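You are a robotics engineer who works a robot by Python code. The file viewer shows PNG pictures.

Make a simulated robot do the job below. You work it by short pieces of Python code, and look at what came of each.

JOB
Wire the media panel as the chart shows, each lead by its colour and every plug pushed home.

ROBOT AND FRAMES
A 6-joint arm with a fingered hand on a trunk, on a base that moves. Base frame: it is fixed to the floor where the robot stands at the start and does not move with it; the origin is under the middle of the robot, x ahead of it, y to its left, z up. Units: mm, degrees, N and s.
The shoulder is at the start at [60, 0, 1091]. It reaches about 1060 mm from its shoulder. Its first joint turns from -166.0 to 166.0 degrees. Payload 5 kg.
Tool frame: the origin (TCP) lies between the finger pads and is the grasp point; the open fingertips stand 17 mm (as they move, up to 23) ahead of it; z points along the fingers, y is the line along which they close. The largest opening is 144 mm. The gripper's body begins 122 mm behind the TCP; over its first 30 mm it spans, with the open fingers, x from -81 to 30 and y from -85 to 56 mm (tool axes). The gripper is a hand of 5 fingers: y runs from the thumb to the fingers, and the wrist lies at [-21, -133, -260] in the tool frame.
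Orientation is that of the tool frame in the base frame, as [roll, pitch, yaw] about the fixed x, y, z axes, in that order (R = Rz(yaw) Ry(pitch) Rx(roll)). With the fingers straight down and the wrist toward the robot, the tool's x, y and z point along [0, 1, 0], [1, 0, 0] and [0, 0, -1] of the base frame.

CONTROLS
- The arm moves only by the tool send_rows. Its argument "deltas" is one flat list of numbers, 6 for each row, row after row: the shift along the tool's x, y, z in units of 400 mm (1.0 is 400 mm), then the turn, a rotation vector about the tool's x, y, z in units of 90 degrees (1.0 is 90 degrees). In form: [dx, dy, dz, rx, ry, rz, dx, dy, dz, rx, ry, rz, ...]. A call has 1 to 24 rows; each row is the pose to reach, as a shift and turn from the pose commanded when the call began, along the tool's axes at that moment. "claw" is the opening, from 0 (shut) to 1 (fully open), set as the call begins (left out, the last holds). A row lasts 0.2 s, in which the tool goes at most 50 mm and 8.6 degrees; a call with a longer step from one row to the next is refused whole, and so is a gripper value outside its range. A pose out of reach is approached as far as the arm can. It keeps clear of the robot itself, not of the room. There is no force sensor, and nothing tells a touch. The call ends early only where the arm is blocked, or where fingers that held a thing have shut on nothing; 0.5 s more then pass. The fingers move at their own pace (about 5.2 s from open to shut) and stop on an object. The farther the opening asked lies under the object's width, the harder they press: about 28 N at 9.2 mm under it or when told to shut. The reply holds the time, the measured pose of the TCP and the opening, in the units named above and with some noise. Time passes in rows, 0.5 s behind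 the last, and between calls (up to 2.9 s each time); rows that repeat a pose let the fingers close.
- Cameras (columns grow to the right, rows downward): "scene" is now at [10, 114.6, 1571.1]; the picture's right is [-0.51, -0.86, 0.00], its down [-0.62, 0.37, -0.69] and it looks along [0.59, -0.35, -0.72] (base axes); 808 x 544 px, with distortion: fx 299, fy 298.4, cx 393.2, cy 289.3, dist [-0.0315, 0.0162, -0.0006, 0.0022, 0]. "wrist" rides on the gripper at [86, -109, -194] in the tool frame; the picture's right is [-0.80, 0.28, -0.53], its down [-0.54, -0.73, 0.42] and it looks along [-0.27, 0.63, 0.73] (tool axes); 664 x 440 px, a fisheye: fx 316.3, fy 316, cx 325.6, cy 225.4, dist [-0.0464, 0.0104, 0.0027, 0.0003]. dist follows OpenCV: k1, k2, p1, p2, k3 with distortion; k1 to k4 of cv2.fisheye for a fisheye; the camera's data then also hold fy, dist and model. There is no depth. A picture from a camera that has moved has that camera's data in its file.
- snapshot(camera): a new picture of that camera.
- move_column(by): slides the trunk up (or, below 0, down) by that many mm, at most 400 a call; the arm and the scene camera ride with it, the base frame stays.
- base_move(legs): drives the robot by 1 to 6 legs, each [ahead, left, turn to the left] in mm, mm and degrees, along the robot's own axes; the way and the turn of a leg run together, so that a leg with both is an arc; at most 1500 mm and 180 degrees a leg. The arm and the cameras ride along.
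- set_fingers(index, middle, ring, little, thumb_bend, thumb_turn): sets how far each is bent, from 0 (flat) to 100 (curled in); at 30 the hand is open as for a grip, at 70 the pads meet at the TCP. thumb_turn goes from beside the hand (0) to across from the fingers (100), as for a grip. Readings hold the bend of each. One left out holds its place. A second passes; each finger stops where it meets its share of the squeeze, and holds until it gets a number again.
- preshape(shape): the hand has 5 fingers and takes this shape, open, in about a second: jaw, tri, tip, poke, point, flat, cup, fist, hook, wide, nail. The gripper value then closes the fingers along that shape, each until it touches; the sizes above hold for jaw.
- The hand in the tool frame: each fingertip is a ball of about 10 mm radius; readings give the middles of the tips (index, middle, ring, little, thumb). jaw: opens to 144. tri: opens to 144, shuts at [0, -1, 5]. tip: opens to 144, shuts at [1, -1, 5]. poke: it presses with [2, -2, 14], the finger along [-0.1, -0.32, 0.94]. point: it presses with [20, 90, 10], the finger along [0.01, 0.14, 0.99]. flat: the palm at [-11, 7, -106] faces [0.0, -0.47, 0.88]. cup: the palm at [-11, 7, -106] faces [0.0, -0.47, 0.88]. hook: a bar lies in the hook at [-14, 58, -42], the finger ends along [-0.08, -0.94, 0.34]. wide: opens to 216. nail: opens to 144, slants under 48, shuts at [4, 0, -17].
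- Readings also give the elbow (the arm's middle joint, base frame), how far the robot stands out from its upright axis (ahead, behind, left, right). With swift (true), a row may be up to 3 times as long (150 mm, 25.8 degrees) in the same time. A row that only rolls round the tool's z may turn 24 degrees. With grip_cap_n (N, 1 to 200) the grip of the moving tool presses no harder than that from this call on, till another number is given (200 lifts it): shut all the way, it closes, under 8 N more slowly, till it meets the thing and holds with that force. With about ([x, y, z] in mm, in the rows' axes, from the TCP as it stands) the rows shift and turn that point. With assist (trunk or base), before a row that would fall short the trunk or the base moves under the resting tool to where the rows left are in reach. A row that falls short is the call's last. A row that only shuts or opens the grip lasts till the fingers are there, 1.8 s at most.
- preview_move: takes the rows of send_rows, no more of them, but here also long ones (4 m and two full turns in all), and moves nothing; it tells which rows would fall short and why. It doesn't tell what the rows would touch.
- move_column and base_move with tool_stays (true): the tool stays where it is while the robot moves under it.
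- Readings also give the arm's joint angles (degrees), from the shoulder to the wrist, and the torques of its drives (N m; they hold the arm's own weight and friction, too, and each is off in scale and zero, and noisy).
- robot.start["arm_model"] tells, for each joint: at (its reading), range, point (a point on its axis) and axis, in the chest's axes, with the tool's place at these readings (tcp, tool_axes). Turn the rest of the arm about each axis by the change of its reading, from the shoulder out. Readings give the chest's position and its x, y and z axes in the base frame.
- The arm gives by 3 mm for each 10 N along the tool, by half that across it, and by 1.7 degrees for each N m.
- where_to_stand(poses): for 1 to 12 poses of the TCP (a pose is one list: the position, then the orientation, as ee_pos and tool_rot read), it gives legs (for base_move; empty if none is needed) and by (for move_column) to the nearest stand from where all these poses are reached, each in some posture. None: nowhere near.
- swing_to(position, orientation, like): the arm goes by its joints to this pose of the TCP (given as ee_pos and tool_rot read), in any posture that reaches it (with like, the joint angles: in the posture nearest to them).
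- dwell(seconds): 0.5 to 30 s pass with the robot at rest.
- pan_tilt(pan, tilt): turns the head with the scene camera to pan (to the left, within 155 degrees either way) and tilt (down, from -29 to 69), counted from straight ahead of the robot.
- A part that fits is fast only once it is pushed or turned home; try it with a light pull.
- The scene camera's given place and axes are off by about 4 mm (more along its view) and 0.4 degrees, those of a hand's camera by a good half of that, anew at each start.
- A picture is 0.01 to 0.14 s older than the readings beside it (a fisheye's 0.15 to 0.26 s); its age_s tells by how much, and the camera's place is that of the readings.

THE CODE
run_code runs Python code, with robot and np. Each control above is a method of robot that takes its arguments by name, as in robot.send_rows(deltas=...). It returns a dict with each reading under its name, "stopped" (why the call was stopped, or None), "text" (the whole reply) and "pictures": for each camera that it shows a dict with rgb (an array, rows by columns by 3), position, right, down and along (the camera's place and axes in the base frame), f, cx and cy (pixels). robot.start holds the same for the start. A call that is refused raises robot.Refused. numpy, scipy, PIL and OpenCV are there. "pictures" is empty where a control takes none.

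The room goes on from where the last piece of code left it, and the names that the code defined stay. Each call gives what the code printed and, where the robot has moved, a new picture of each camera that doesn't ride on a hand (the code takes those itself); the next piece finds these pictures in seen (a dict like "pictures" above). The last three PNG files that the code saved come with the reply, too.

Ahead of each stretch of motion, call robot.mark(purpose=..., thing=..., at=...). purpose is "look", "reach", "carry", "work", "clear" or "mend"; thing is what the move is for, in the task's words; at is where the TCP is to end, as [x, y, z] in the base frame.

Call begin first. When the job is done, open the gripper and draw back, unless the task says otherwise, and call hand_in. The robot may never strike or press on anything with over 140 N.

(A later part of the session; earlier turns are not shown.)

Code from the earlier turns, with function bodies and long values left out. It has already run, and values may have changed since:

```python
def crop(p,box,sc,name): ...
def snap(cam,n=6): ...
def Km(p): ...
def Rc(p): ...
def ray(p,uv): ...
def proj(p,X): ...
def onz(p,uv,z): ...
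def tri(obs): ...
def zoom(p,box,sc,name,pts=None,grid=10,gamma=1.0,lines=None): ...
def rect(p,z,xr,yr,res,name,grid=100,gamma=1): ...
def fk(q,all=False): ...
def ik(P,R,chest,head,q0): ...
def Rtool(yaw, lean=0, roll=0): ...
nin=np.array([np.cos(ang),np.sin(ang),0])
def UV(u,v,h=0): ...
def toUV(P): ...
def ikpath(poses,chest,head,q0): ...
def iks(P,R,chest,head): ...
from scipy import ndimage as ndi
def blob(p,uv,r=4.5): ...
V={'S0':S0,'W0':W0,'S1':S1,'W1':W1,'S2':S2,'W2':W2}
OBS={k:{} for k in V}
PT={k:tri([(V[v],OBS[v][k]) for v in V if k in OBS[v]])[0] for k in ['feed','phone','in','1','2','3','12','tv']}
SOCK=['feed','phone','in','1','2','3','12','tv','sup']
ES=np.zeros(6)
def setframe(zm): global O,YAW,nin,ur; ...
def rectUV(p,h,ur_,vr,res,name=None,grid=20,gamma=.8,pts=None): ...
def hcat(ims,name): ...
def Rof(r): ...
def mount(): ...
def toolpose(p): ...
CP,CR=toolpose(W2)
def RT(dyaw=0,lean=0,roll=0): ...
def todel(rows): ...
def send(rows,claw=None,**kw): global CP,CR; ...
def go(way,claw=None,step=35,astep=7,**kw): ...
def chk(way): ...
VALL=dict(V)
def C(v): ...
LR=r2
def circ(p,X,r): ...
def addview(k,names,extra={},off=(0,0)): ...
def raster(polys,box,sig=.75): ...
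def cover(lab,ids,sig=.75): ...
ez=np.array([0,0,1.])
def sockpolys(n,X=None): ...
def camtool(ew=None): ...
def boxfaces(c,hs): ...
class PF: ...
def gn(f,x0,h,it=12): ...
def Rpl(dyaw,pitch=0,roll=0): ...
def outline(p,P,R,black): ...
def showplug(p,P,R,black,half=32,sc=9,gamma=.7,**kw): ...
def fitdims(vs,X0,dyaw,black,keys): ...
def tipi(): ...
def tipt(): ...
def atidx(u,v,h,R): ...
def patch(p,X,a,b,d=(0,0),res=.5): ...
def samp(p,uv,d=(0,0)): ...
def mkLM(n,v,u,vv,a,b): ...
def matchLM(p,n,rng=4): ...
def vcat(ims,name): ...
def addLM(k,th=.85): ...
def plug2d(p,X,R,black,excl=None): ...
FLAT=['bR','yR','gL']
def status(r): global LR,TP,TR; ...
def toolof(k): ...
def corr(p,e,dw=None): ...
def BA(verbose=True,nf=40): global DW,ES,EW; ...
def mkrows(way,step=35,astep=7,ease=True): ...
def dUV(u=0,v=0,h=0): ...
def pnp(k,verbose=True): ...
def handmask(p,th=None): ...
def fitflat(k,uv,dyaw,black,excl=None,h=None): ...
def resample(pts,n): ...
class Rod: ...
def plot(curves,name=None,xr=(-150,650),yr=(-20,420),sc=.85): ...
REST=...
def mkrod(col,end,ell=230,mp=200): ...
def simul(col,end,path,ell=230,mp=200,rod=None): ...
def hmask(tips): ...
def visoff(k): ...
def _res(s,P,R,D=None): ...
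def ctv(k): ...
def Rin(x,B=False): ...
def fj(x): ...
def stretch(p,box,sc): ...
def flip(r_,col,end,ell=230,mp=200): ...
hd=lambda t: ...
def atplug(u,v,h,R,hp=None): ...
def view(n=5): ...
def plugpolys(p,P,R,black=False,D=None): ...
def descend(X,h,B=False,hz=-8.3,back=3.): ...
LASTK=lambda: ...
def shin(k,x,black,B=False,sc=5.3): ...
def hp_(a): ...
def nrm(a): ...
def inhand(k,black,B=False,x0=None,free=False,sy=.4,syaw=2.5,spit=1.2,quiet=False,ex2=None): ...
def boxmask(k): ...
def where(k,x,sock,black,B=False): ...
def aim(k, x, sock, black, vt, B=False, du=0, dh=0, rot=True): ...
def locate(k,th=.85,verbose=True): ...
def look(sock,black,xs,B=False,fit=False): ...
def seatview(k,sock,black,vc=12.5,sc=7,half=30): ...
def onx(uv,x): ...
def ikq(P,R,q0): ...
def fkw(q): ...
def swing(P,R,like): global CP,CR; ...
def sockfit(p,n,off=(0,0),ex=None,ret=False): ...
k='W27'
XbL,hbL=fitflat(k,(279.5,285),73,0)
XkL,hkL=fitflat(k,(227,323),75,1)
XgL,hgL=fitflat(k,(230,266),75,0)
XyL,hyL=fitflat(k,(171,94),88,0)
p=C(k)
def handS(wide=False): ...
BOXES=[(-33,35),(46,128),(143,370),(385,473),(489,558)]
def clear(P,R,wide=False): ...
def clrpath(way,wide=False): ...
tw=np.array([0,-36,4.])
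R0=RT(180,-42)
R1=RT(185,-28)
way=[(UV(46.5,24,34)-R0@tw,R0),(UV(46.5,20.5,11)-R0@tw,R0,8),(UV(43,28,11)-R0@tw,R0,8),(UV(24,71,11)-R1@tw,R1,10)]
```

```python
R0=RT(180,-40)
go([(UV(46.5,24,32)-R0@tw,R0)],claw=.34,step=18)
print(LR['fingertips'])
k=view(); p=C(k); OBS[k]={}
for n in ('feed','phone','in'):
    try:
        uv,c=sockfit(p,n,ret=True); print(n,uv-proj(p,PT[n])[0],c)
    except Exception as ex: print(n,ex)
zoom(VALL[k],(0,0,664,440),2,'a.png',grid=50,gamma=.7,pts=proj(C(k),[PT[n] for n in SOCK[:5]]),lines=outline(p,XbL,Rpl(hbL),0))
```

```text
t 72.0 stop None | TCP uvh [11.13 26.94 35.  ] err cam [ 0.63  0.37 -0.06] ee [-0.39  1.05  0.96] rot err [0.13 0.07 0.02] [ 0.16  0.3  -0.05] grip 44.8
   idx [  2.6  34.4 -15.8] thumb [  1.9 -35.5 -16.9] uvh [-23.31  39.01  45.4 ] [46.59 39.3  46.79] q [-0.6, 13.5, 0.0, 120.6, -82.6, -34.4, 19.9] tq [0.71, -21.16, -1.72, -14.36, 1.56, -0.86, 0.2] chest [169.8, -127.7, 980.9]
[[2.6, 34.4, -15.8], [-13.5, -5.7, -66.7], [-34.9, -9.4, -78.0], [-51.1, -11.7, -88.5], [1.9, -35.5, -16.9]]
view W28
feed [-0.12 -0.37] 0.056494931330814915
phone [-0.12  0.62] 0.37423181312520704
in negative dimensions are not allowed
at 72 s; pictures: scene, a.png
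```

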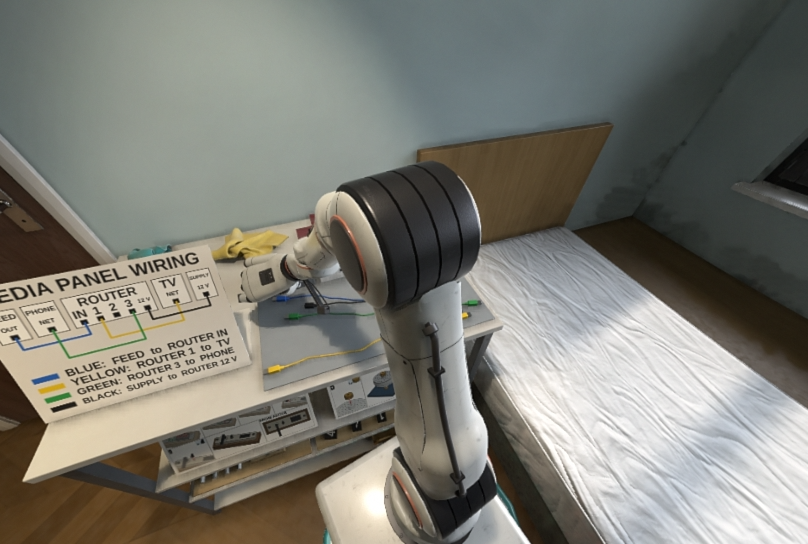

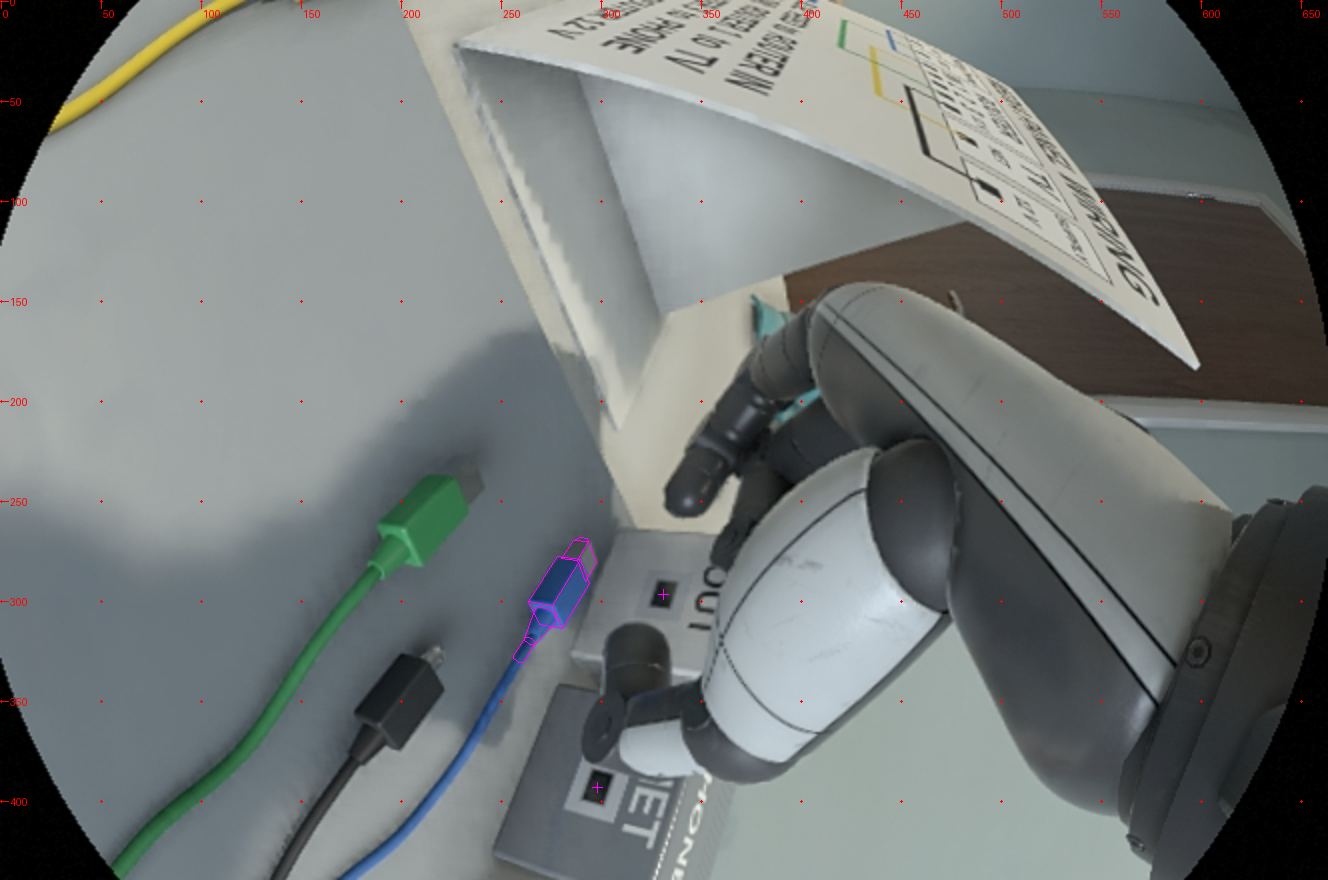

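```python
k='W28'; p=C(k); ex=hmask(VALL[k]['tips']); ex=ndi.binary_dilation(ex,iterations=4)
for n in ('feed','phone'): OBS[k][n]=sockfit(p,n,ex=ex)
OBS[k]['gL']=plug2d(p,PT['gL'],Rpl(75),0); V[k]=VALL[k]; BA(False); pnp(k)
tw=tipt(); R1=RT(185,-30); off=visoff(k)
way=[(UV(47,22,30)-R0@tw-off,R0,12),(UV(47,20.5,11.3)-R0@tw-off,R0,8),(UV(43,28,11)-R0@tw-off,R0,8),(UV(21,71,11)-R1@tw-off,R1,10)]
clrpath(way)
robot.mark(purpose='work',thing='left plug of the blue lead (draw it clear of the FEED box)',at=way[-1][0].tolist())
go(way)
k=view(); p=C(k)
zoom(VALL[k],(0,0,664,440),2,'a.png',grid=50,gamma=.7,pts=proj(C(k),[PT[n] for n in SOCK[:5]]))
```

```text
pnp W28 3 rms 0.13 TCP [ 9.96 26.73 35.29] vis-cmd [-0.53  0.2   0.27] rot [ 0.11 -0.03  0.06]
box 0.3 ring row 4 | chart 24.5 palm row 12 | mat -1.5 index row 12 | 
t 74.8 stop None | TCP uvh [-14.41  63.48  -2.11] err cam [ 0.31 -0.36  0.84] ee [-0.62 -0.2   0.73] rot err [ 0.27  0.04 -0.01] [ 0.17  0.2  -0.23] grip 49.2
   idx [  2.6  34.4 -15.8] thumb [  1.  -35.7 -17.3] uvh [-47.88  76.51  10.14] [21.91 69.92 12.53] q [-2.3, 17.3, 0.0, 117.9, -95.4, -39.7, 36.6] tq [-0.35, -21.0, -1.79, -12.2, 1.52, -0.51, 0.28] chest [169.7, -127.6, 980.9]
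view W29
at 75 s; pictures: scene, a.png
```

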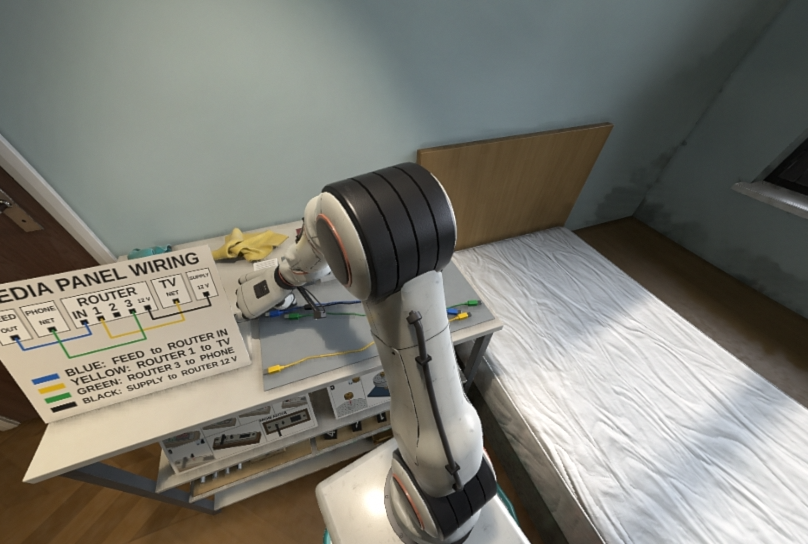

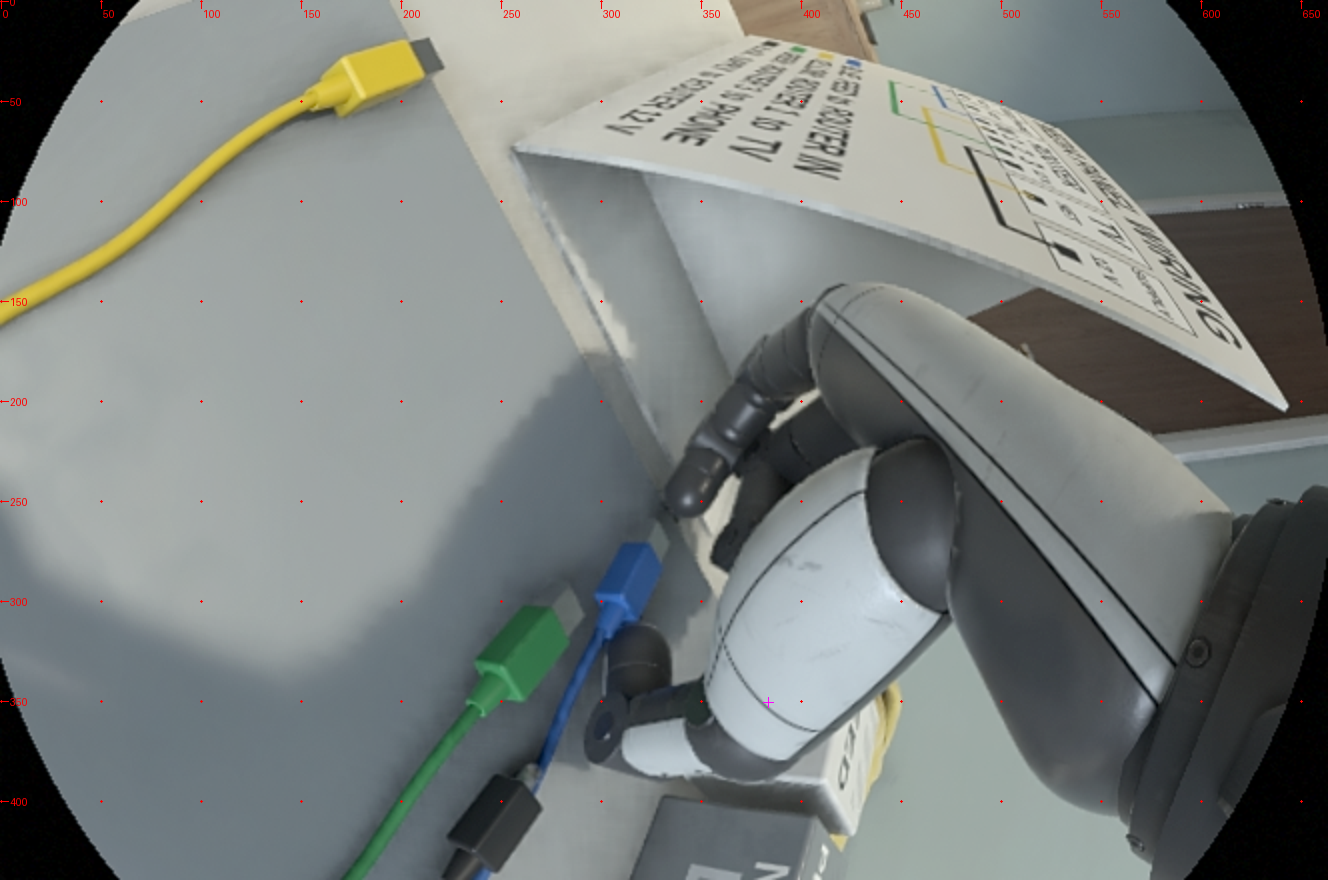

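```python
k='W29'; OBS[k]={'gL':plug2d(C(k),PT['gL'],Rpl(75),0)}; pnp(k)
XbL,hbL=fitflat(k,(315,288),85,0); XkL,hkL=fitflat(k,(247,411),75,1)
rectUV(C(k),3,(-80,160),(0,160),.25,'b.png',grid=20)
LB=-26; RBp=lambda h:RT(h+180,LB)
mid=np.array([3.,0,-16.5])
def overB(X,h,hh,back=3.5): return X-back*Rpl(h)[:,0]+ez*(hh-toUV(X)[2])-RBp(h)@mid
way=[(CP+dUV(2,0,16),CR,10),(overB(XbL,hbL-40,40)+dUV(6,0,0),RBp(hbL-40),20),(overB(XbL,hbL,32),RBp(hbL),15)]
clrpath(way+[(overB(XbL,hbL,10),RBp(hbL),15)]); chk(way+[(overB(XbL,hbL,10),RBp(hbL),15)])
print(robot.preview_move(deltas=todel(mkrows(way+[(overB(XbL,hbL,8),RBp(hbL),15)])))['text'])
```

```text
pnp W29 1 rms 0.02 TCP [-14.42  62.64  -2.13] vis-cmd [ 0.3  -1.19  0.83] rot [ 0.35 -0.01  0.03]
plug at [-1.57 79.49  4.61] heading 84.6 rms 1.31
plug at [93.33 89.27  4.61] heading 74.5 rms 1.63
box 5.8 thenar row 16 | chart 19.1 palm row 1 | mat -1.3 index row 16 | 
rows 17 end q [  -1.   47.    0.   70. -109. -119.   42.] max joint step 7.7 max err 0.0 min q6 -122.0
every row is in reach
fingertips at the last pose, as now bent (base frame): [[761.0, 9.0, 816.0], [796.0, -10.0, 869.0], [805.0, 4.0, 890.0], [809.0, 13.0, 904.0], [828.0, -9.0, 818.0]]
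at 75 s; pictures: scene, b.png
```

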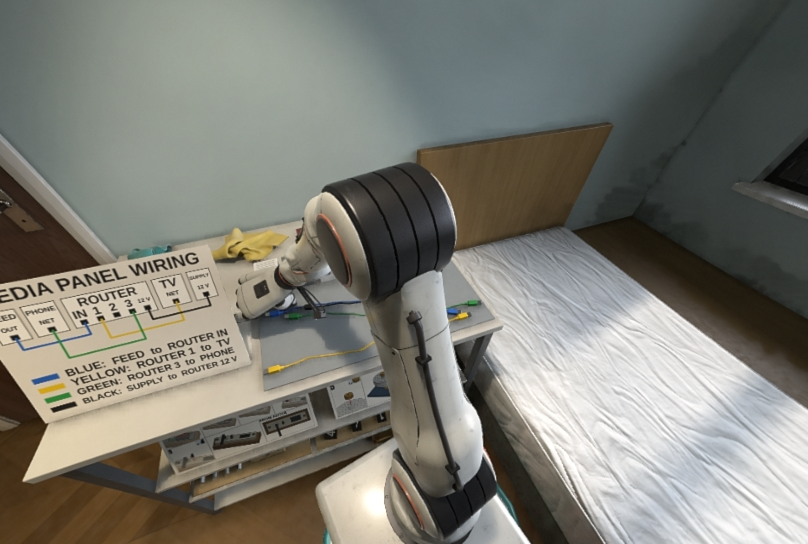

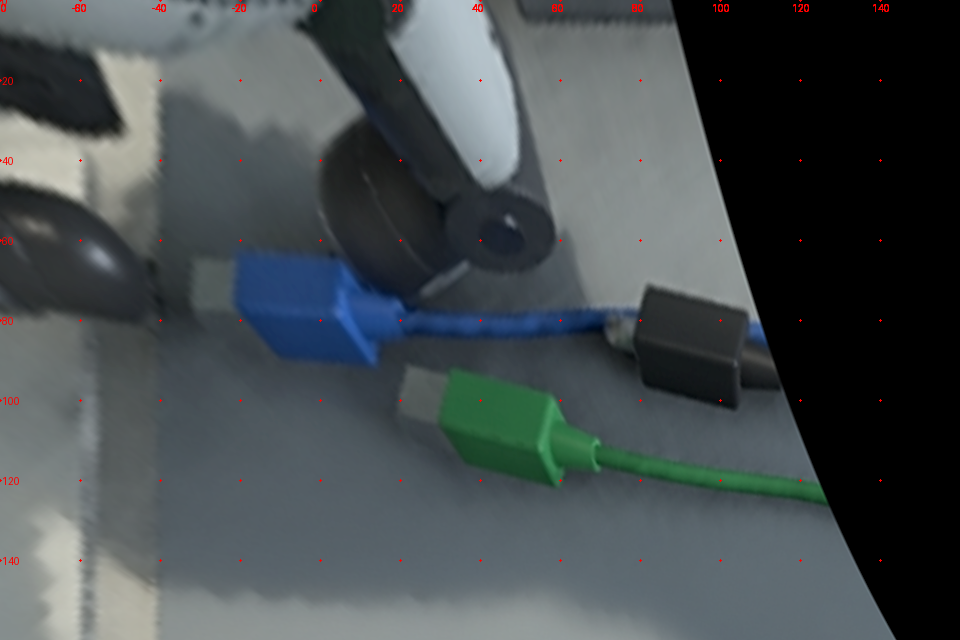

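```python
robot.mark(purpose='reach',thing='left plug of the blue lead',at=overB(XbL,hbL,10).tolist())
go(way,claw=.17)
k=view(); p=C(k); OBS[k]={'gL':plug2d(C(k),PT['gL'],Rpl(75),0)}; pnp(k)
X2,h2=fitflat(k,proj(C(k),XbL)[0],hbL,0,hmask(VALL[k]['tips']))
zoom(VALL[k],(0,0,664,440),2,'a.png',grid=50,gamma=.7,lines=outline(C(k),X2,Rpl(h2),0))
```

```text
t 78.3 stop None | TCP uvh [-7.52 77.79 18.28] err cam [ 0.45 -1.09 -0.2 ] ee [-0.57 -1.13 -0.11] rot err [-0.05 -0.14  0.33] [ 0.   -0.1   0.21] grip 23.6
   idx [  3.9  22.3 -15.7] thumb [  2.6 -24.  -17.8] uvh [  0.65 100.97  30.73] [ 4.99 54.87 33.03] q [-0.6, 45.2, 0.0, 68.9, -107.2, -121.7, 44.9] tq [0.19, -30.98, -1.67, -12.63, 1.61, -0.15, 0.17] chest [169.9, -127.9, 981.1]
view W30
pnp W30 1 rms 0.02 TCP [-7.67 79.2  18.3 ] vis-cmd [ 0.3   0.31 -0.19] rot [-0.13 -0.07  0.27]
plug at [-2.57 83.13  4.61] heading 88.8 rms 1.41
at 78 s; pictures: scene, a.png
```

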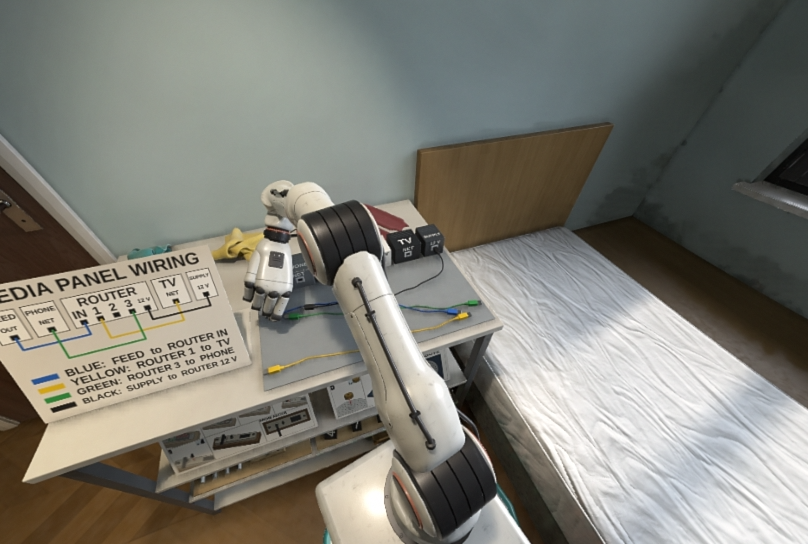

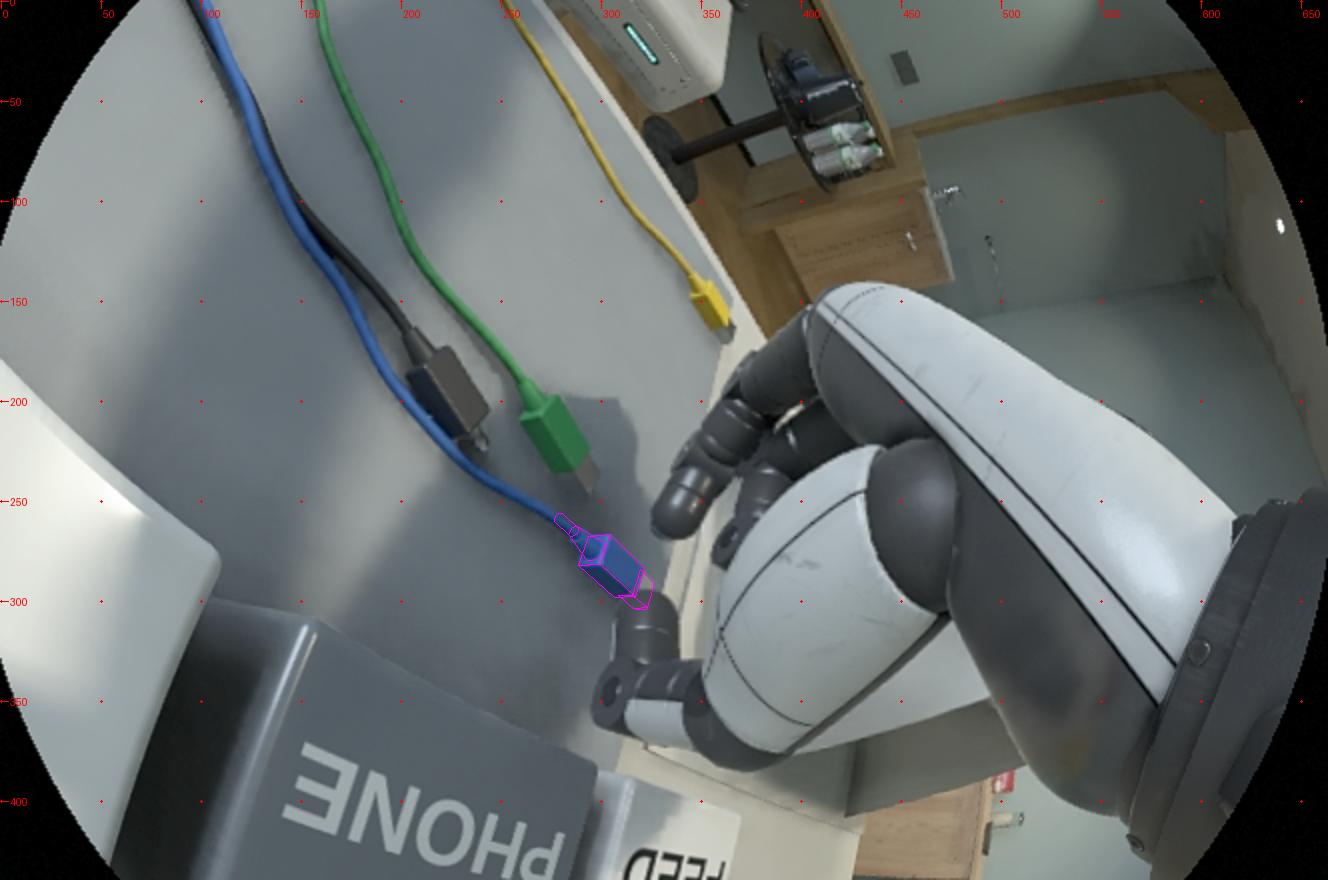

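```python
RB=RT(180,LB).T@Rpl(0); ft=np.array(LR['fingertips']); mid=(ft[0]+ft[4])/2; off=visoff('W30')
way=[(overB(X2,h2,22)-off,RBp(h2),8),(overB(X2,h2,10)-off,RBp(h2),6)]; clrpath(way); go(way)
k=view(); OBS[k]={'gL':plug2d(C(k),PT['gL'],Rpl(75),0)}; P,R=pnp(k)
X3,h3=fitflat(k,proj(C(k),X2)[0],h2,0,hmask(VALL[k]['tips'])); print('in tool',R.T@(X3-P))
zoom(VALL[k],(260,200,400,350),7,'a.png',gamma=.55,lines=outline(C(k),X3,Rpl(h3),0))
```

```text
box 6.6 thenar row 5 | chart 38.8 palm row 0 | mat -1.3 index row 5 | 
t 79.8 stop None | TCP uvh [-8.71 82.28 -1.95] err cam [ 0.94 -1.24  1.5 ] ee [ 0.2  -0.12  1.12] rot err [0.01 0.01 0.59] [-0.12 -0.    0.37] grip 24.1
   idx [  3.3  21.8 -15.8] thumb [  2.6 -24.  -17.8] uvh [  0.51 104.32  10.9 ] [ 2.16 58.54 12.81] q [-1.5, 47.3, 0.0, 68.4, -109.0, -121.8, 41.7] tq [0.42, -30.21, -1.46, -11.8, 1.55, -0.32, 0.12] chest [169.8, -127.9, 981.1]
view W31
pnp W31 1 rms 0.02 TCP [-9.11 84.18 -2.62] vis-cmd [0.54 0.65 0.83] rot [-0.08  0.05  0.53]
plug at [-2.9  82.9   4.61] heading 88.6 rms 1.85
in tool [ 2.39 -1.42 -9.2 ]
at 80 s; pictures: scene, a.png
```

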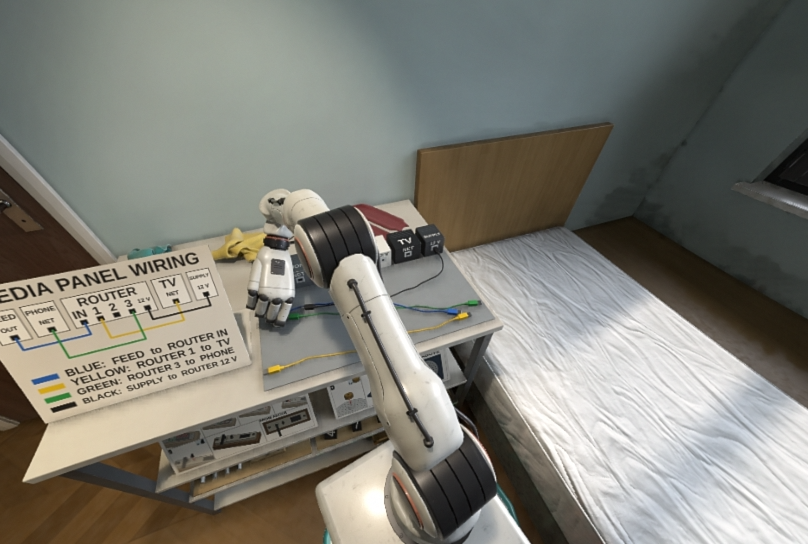

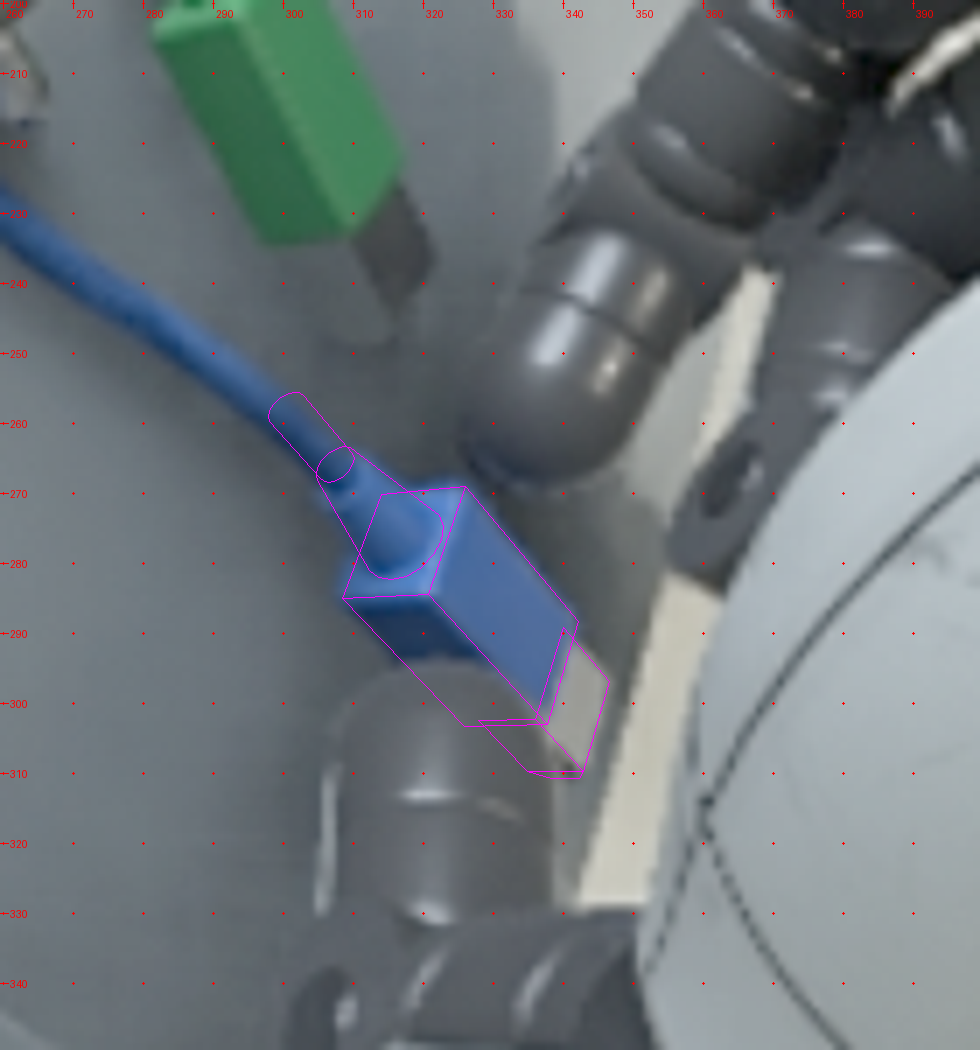

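```python
xB0=np.r_[R.T@(X3-P),0,0,0]
send([(CP+dUV(0,0,-.6),CR)]*1,claw=0,grip_cap_n=10); 
if LR['grip_width']>18: send([(CP,CR)],claw=0)
k2=view(); x2=inhand(k2,0,True,x0=xB0,spit=3)
robot.mark(purpose='carry',thing='left plug of the blue lead, to FEED OUT',at=(PT['feed']-10*nin-8*ez).tolist())
go([(CP+dUV(0,0,14),CR,8),(CP+dUV(3,0,36),CR,15)],claw=0,grip_cap_n=22); k3=view(); x3=inhand(k3,0,True,x0=x2,spit=3)
hcat([shin(k2,x2,0,True,8),shin(k3,x3,0,True,8)],'b.png'); zoom(VALL[k3],(0,0,664,440),2,'a.png',grid=50,gamma=.7)
```

```text
t 81.3 stop None | TCP uvh [-7.91 81.33 -3.11] err cam [ 1.74 -2.19  0.93] ee [-0.19 -0.56 -0.38] rot err [-0.04  0.03  0.58] [-0.12 -0.    0.37] grip 11.5
   idx [  5.2  14.1 -16.4] thumb [  2.8 -17.  -18.8] uvh [ 3.52 95.72  9.43] [ 3.35 64.59 12.48] q [-1.5, 47.4, 0.0, 68.4, -109.1, -121.8, 41.6] tq [0.46, -29.84, -1.55, -11.73, 1.14, -0.11, 0.07] chest [169.7, -127.9, 981.1]
view W32
inhand W32 [  3.34  -1.9  -12.69   0.93  -0.24  -0.99] mid [  4.    -1.45 -17.6 ] rms 1.89 tip [-19.89  -1.48  -1.24]
t 82.9 stop None | TCP uvh [-6.31 82.56 31.91] err cam [ 0.34 -0.96 -0.04] ee [ 0.1  -0.94 -0.78] rot err [-0.16 -0.08  0.01] [-0.08  0.   -0.17] grip 8.4
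   idx [  4.   13.9 -16.1] thumb [  3.2 -15.5 -17.6] uvh [ 4.08 96.64 44.65] [ 4.61 67.24 46.28] q [-1.3, 45.3, 0.0, 66.8, -105.8, -127.2, 46.3] tq [-0.08, -30.48, -1.85, -13.29, 1.7, -0.29, 0.2] chest [169.9, -127.9, 981.1]
view W33
inhand W33 [ 2.45 -0.93 -8.82  0.16  1.63 -2.6 ] mid [  3.6   -0.8  -16.85] rms 2.29 tip [-21.14  -0.86   1.86]
at 83 s; pictures: scene, b.png, a.png
```

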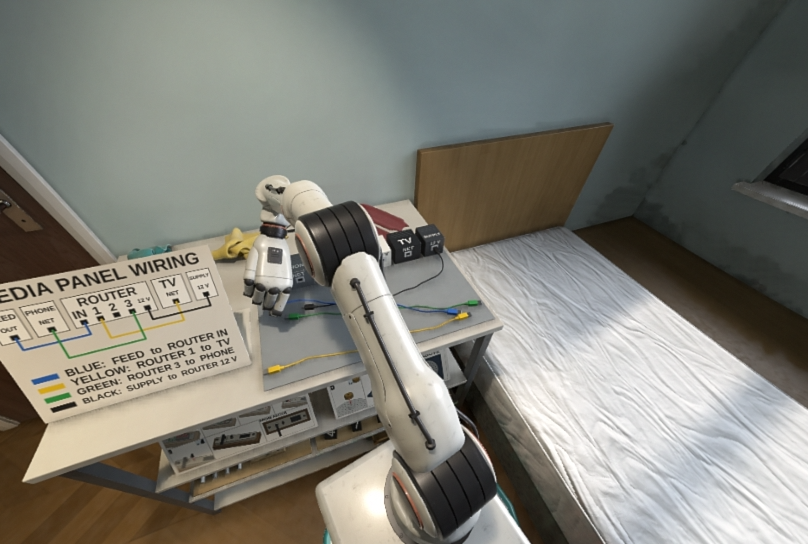

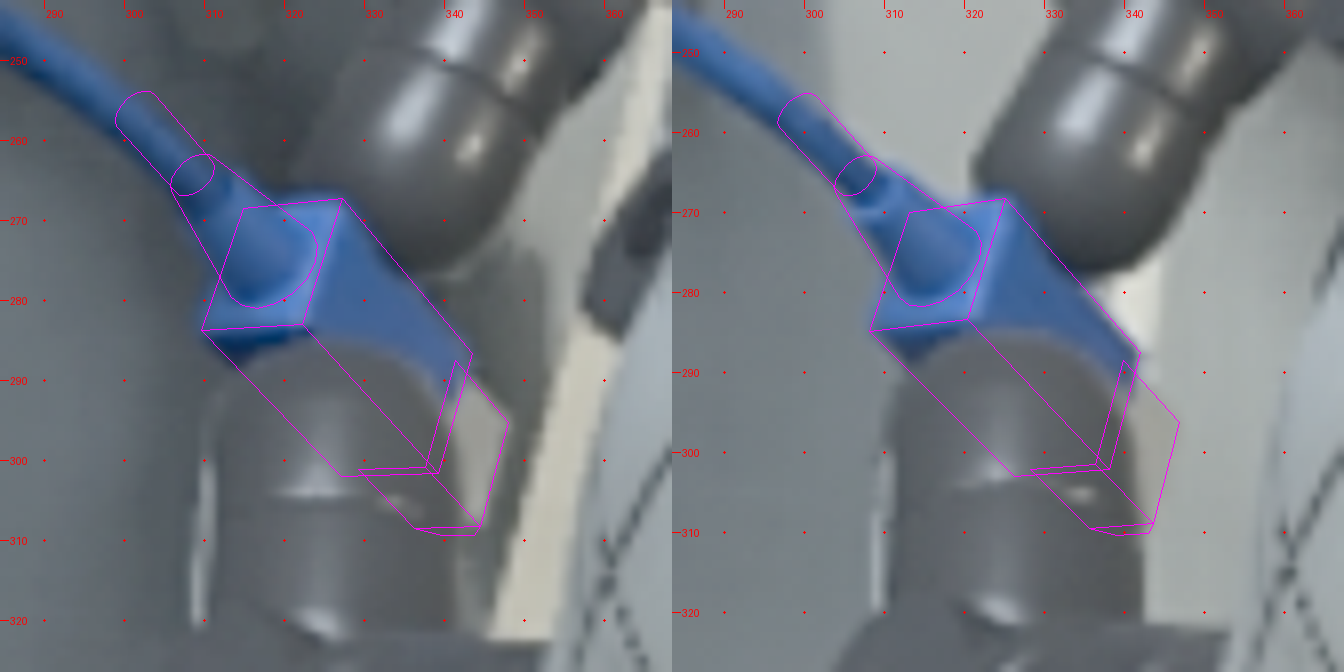

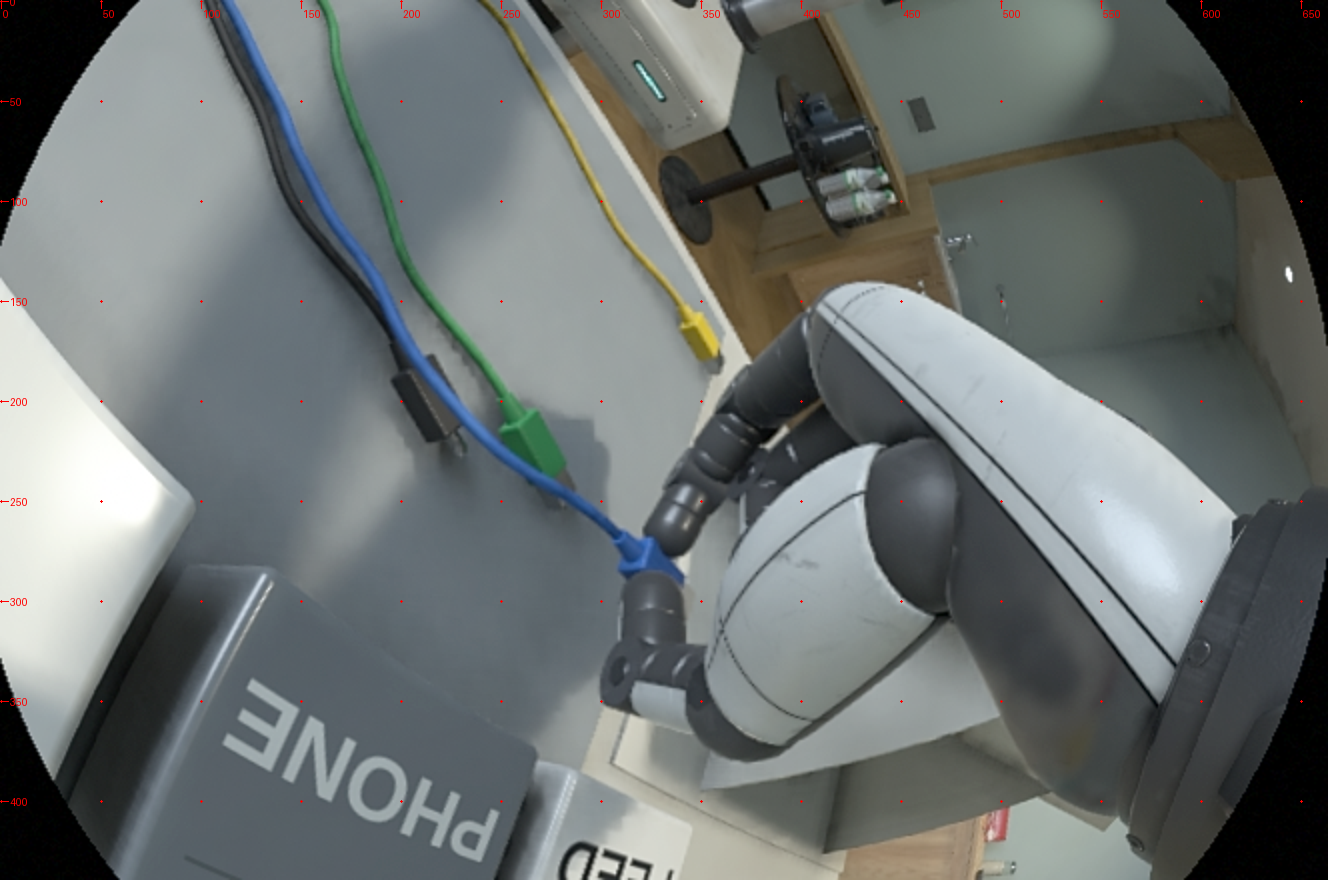

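```python
cur=[(0,83),(25,83),(85,80),(150,96),(215,117),(280,138),(345,205),(410,235),(440,242)]
blk=np.array([(93,89),(117,95),(200,116),(280,138),(400,133),(490,110),(524,40),(524,14)])
ims=[]
for path in ([(10,95,.5),(0,60,1),(0,14,1)],[(35,150,.5),(15,120,1),(0,60,1),(0,14,1)]):
    cs=[(blk,'black'),(np.array(REST['green']),'green'),(np.array(REST['yellow']),'orange')]
    for ell in (130,170,220):
        r_=Rod(REST['blue'],ell,200,cur); cs+=simul('blue','L',path,rod=r_)[-1:]
    ims.append(plot(cs))
hcat(ims,'a.png')
HP=np.array([2.8,-1,-10.3])
way=[(atplug(18,105,75,RBp(75)),RBp(75),25),(atplug(35,145,85,RBp(40)),RBp(40),25),(atplug(18,115,62,RBp(5)),RBp(5),25),(atplug(0,52,34,RBp(0)),RBp(0),22)]
clrpath(way); chk(way)
```

```text
blue L (0, 14, 1) free plug [396.85 227.32] heading -105
blue L (0, 14, 1) free plug [381.53 233.6 ] heading -99
blue L (0, 14, 1) free plug [364.15 252.07] heading -99
blue L (0, 14, 1) free plug [386.09 241.75] heading -103
blue L (0, 14, 1) free plug [370.87 251.82] heading -101
blue L (0, 14, 1) free plug [346.25 289.19] heading -106
box 22.5 thumb row 0 | chart 21.2 palm row 14 | mat 28.1 index row 17 | 
rows 18 end q [  -1.   17.    0.  113. -106.  -41.   54.] max joint step 7.4 max err 0.0 min q6 -124.0
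at 83 s; pictures: a.png
```

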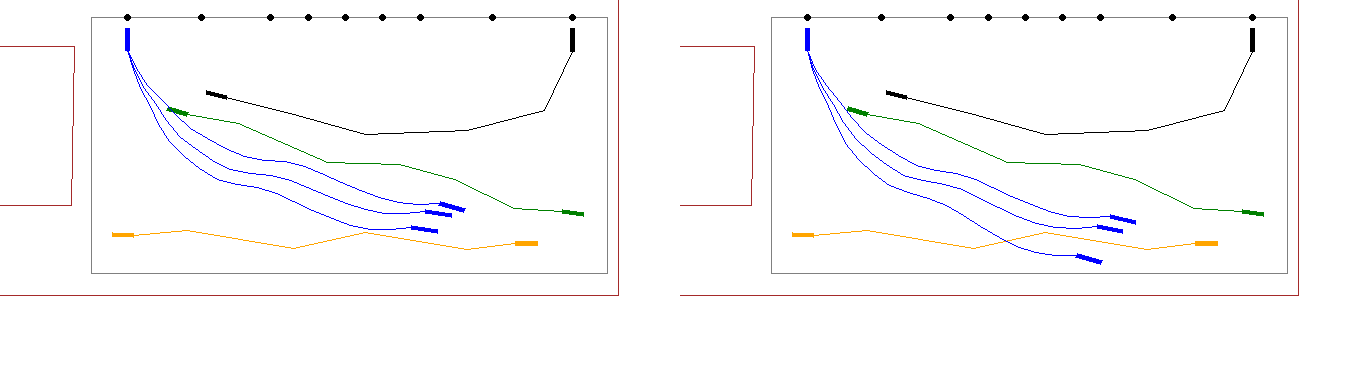

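```python
way=[(atplug(12,96,80,RBp(78)),RBp(78),25),(atplug(20,118,92,RBp(42)),RBp(42),25),(atplug(10,92,62,RBp(8)),RBp(8),25),(atplug(0,50,34,RBp(0)),RBp(0),20)]
clrpath(way); go(way)
k=view(); S=snap('scene',4); x4=inhand(k,0,True,x0=x3,spit=3)
rectUV(corr(S,ES),3,(-100,600),(-60,330),.5,'b.png',grid=50)
zoom(VALL[k],(0,0,664,440),2,'a.png',grid=50,gamma=.7,pts=proj(C(k),[PT[n] for n in SOCK[:3]])); hcat([shin(k,x4,0,True,8),zoom(VALL[k],(284,242,368,326),8,None,gamma=.6)],'c.png')
```

```text
box 21.5 thumb row 0 | chart 21.7 palm row 13 | mat 28.1 index row 16 | 
t 86.7 stop None | TCP uvh [-0.55 41.56 26.66] err cam [ 0.45 -1.41  0.69] ee [-0.83  0.26  0.31] rot err [ 0.02 -0.19  0.16] [ 0.01 -0.1   0.03] grip 8.3
   idx [  4.5  12.7 -16.2] thumb [  3.2 -15.5 -17.6] uvh [-13.26  52.71  39.22] [14.94 52.24 41.02] q [-1.0, 16.9, 0.0, 112.4, -105.8, -41.5, 54.1] tq [0.32, -22.91, -1.96, -15.11, 1.88, 0.26, 0.19] chest [169.4, -127.9, 981.1]
view W34
inhand W34 [ 2.94 -1.62 -9.65  2.69  0.64  0.12] mid [  3.85  -1.4  -16.9 ] rms 1.74 tip [-20.43  -0.41   1.43]
at 87 s; pictures: scene, b.png, a.png, c.png
```

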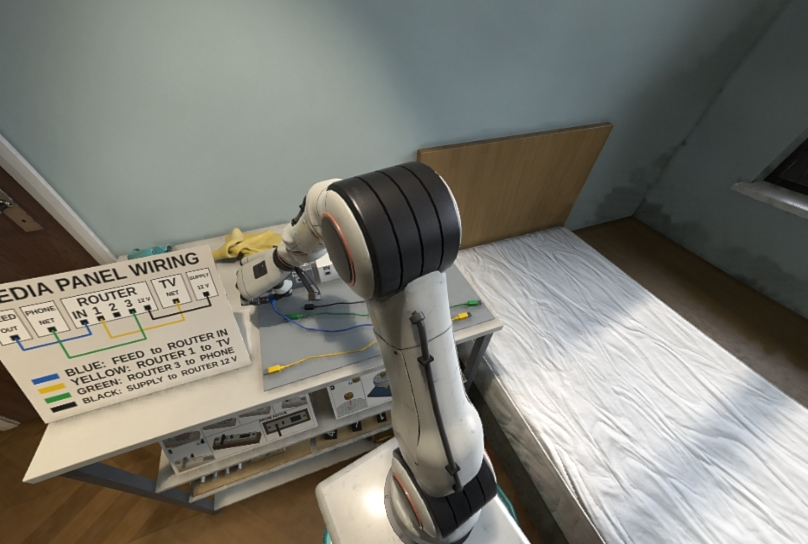

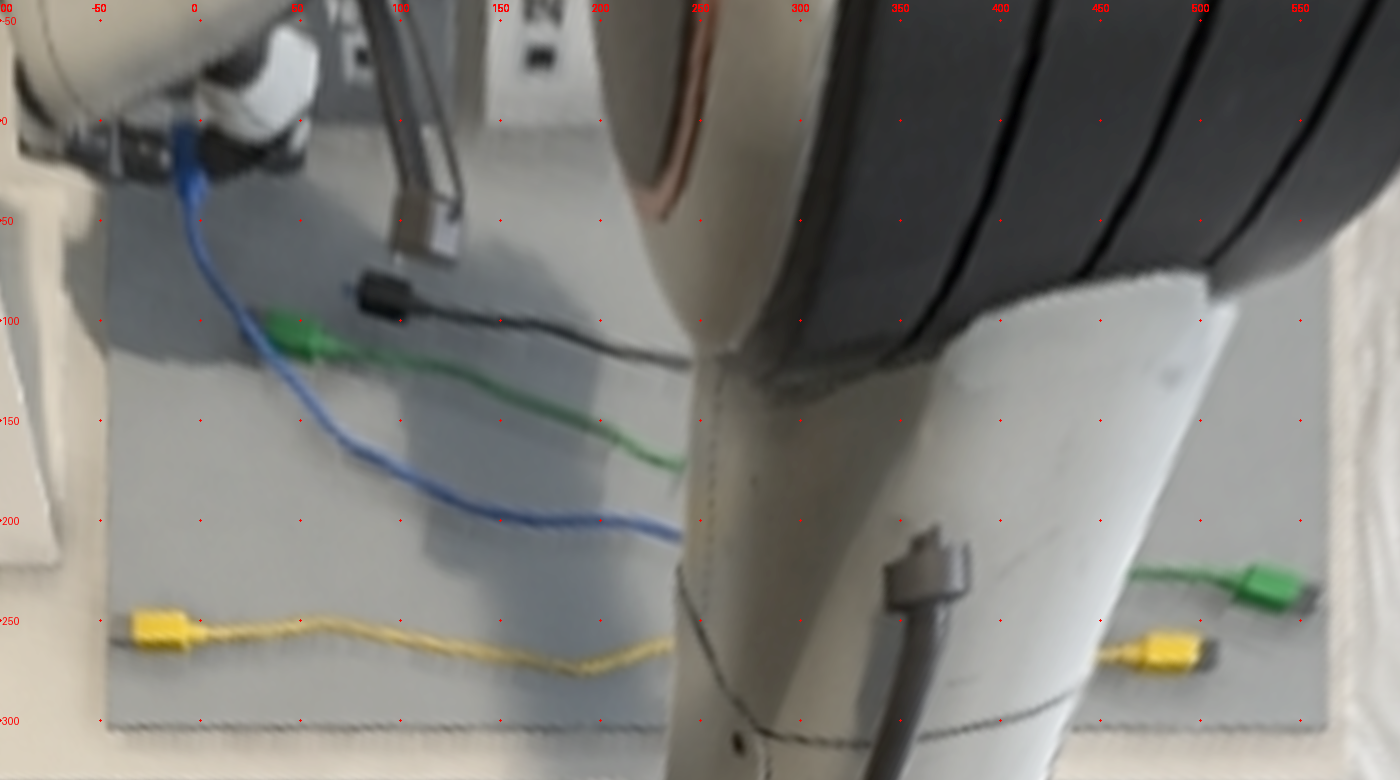

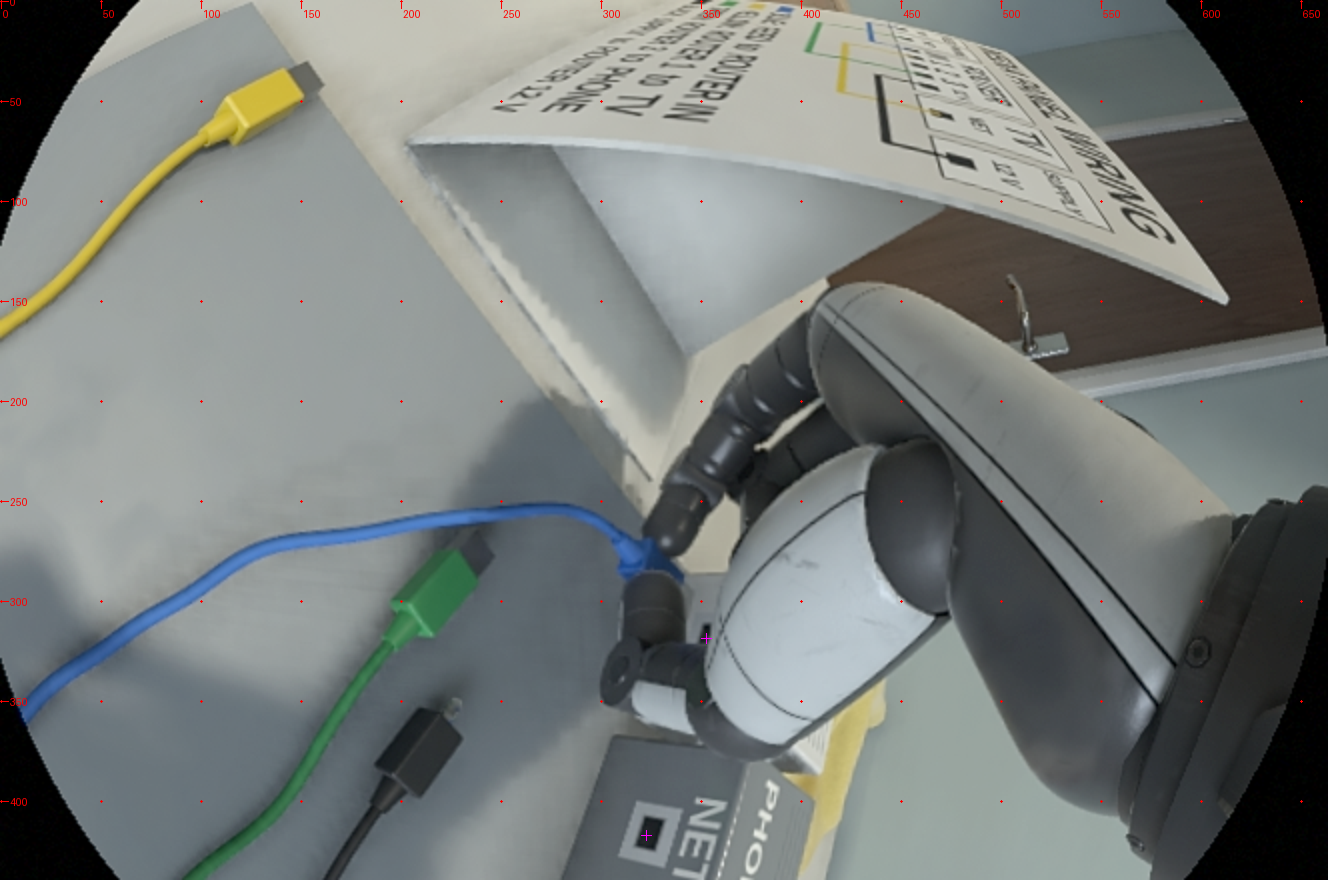

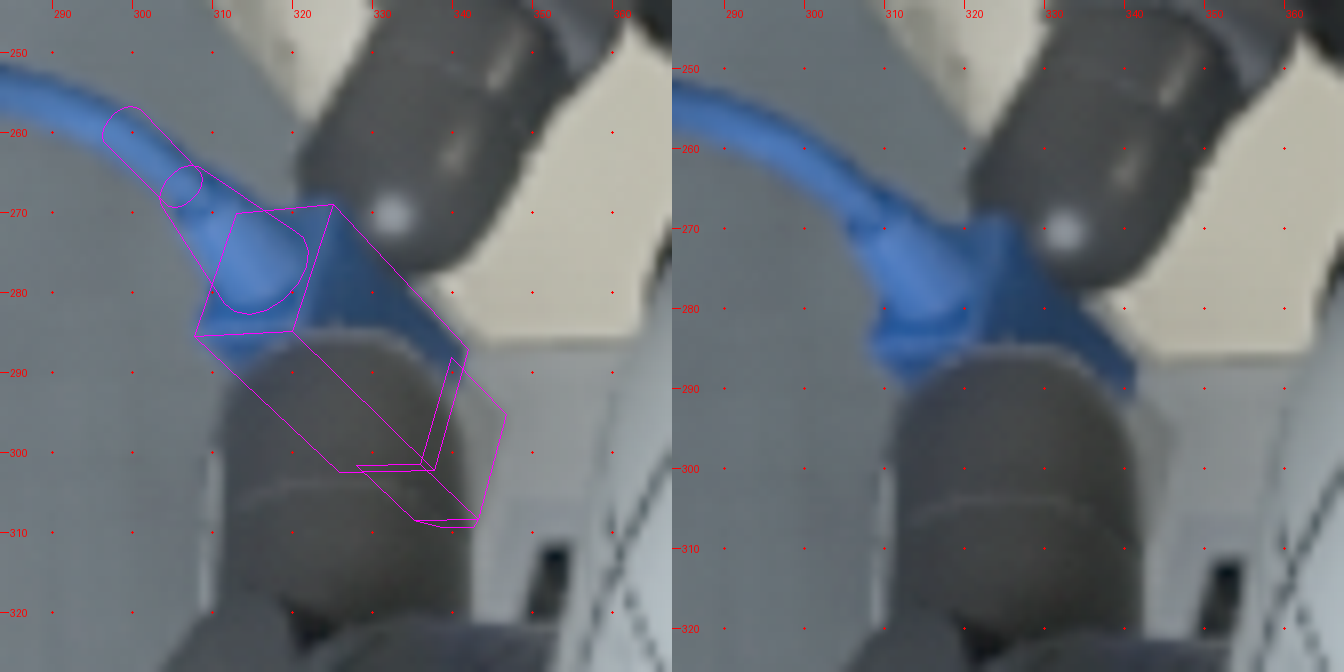

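```python
k='W34'; p=C(k); ex=ndi.binary_dilation(hmask(VALL[k]['tips']),iterations=1); OBS[k]={}
for n in ('feed','phone'):
    OBS[k][n],c=sockfit(p,n,ex=ex,ret=True); print(n,OBS[k][n]-proj(p,PT[n])[0],c)
OBS[k]['gL']=plug2d(p,PT['gL'],Rpl(75),0); print(OBS[k]['gL']-proj(p,PT['gL'])[0])
PT['yL']=XyL.copy(); FLAT.append('yL')
for kk in ('W27','W29','W34'): OBS[kk]['yL']=plug2d(C(kk),XyL,Rpl(hyL),0); V[kk]=VALL[kk]; print(OBS[kk]['yL']-proj(C(kk),XyL)[0])
print(matchLM(p,'Lphone'))
BA(); pnp(k); where(k,x4,'feed',0,True)
```

```text
code51:8: RuntimeWarning: invalid value encountered in scalar divide
  co=np.linalg.lstsq(A*w[:,None],g.ravel()*w,rcond=None)[0]; m=(g.ravel()*w*w).sum()/(w*w).sum()
feed [3.25 0.25] 5.013446135188319e-13
phone [ 1.63 -0.75] 0.044881329277929975
[ 1.98 -1.17]
[0.13 0.01]
[ 0.54 -0.41]
[2.2  0.01]
(None, 0)
W27 rms 0.07 max yL 0.15 [ 0.02 -0.   -0.03  0.01 -0.1   0.06]
W26 rms 0.08 max Lr4 0.2 [-0.49 -0.14  0.52 -0.11  0.01  0.05]
W28 rms 0.31 max gL 0.61 [ 0.04  0.38 -0.59  0.14 -0.12 -0.06]
W29 rms 0.08 max gL 0.11 [ 0.38 -0.6   0.01 -0.09 -0.1   0.02]
W34 rms 0.33 max feed 0.72 [-0.16  0.12  0.26 -0.36  0.36  0.15]
EW [-0.18  1.61 -0.8   0.04 -0.08  0.13 -0.31  0.07  0.07  0.36  0.08] [0.66 0.53 0.97 0.13 0.13 0.1  0.22 0.07 0.79 0.7  0.1 ] cost 111.66762735099655
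feed [871.88 -12.71 840.78] [1.01 0.63 0.95]
in [ 842.14 -178.77  840.74] [0.69 0.41 0.95]
12 [ 811.19 -351.81  840.74] [0.49 0.39 0.95]
sup [ 779.81 -528.05  840.76] [0.53 0.61 0.95]
pitch 43.94747478517039 top 64.17213928832848 bR [499.17  31.42   4.96]
pnp W34 4 rms 0.30 TCP [-1.16 43.31 24.59] vis-cmd [-0.3   0.62 -1.06] rot [ 0.3   0.18 -0.17]
  rel socket: tip [-0.79 24.29  0.17] centre [ 0.42 50.16 -0.03] yaw,pitch,roll [ 2.67  0.45 -0.22]
at 87 s; pictures: none, as the robot has not moved
```

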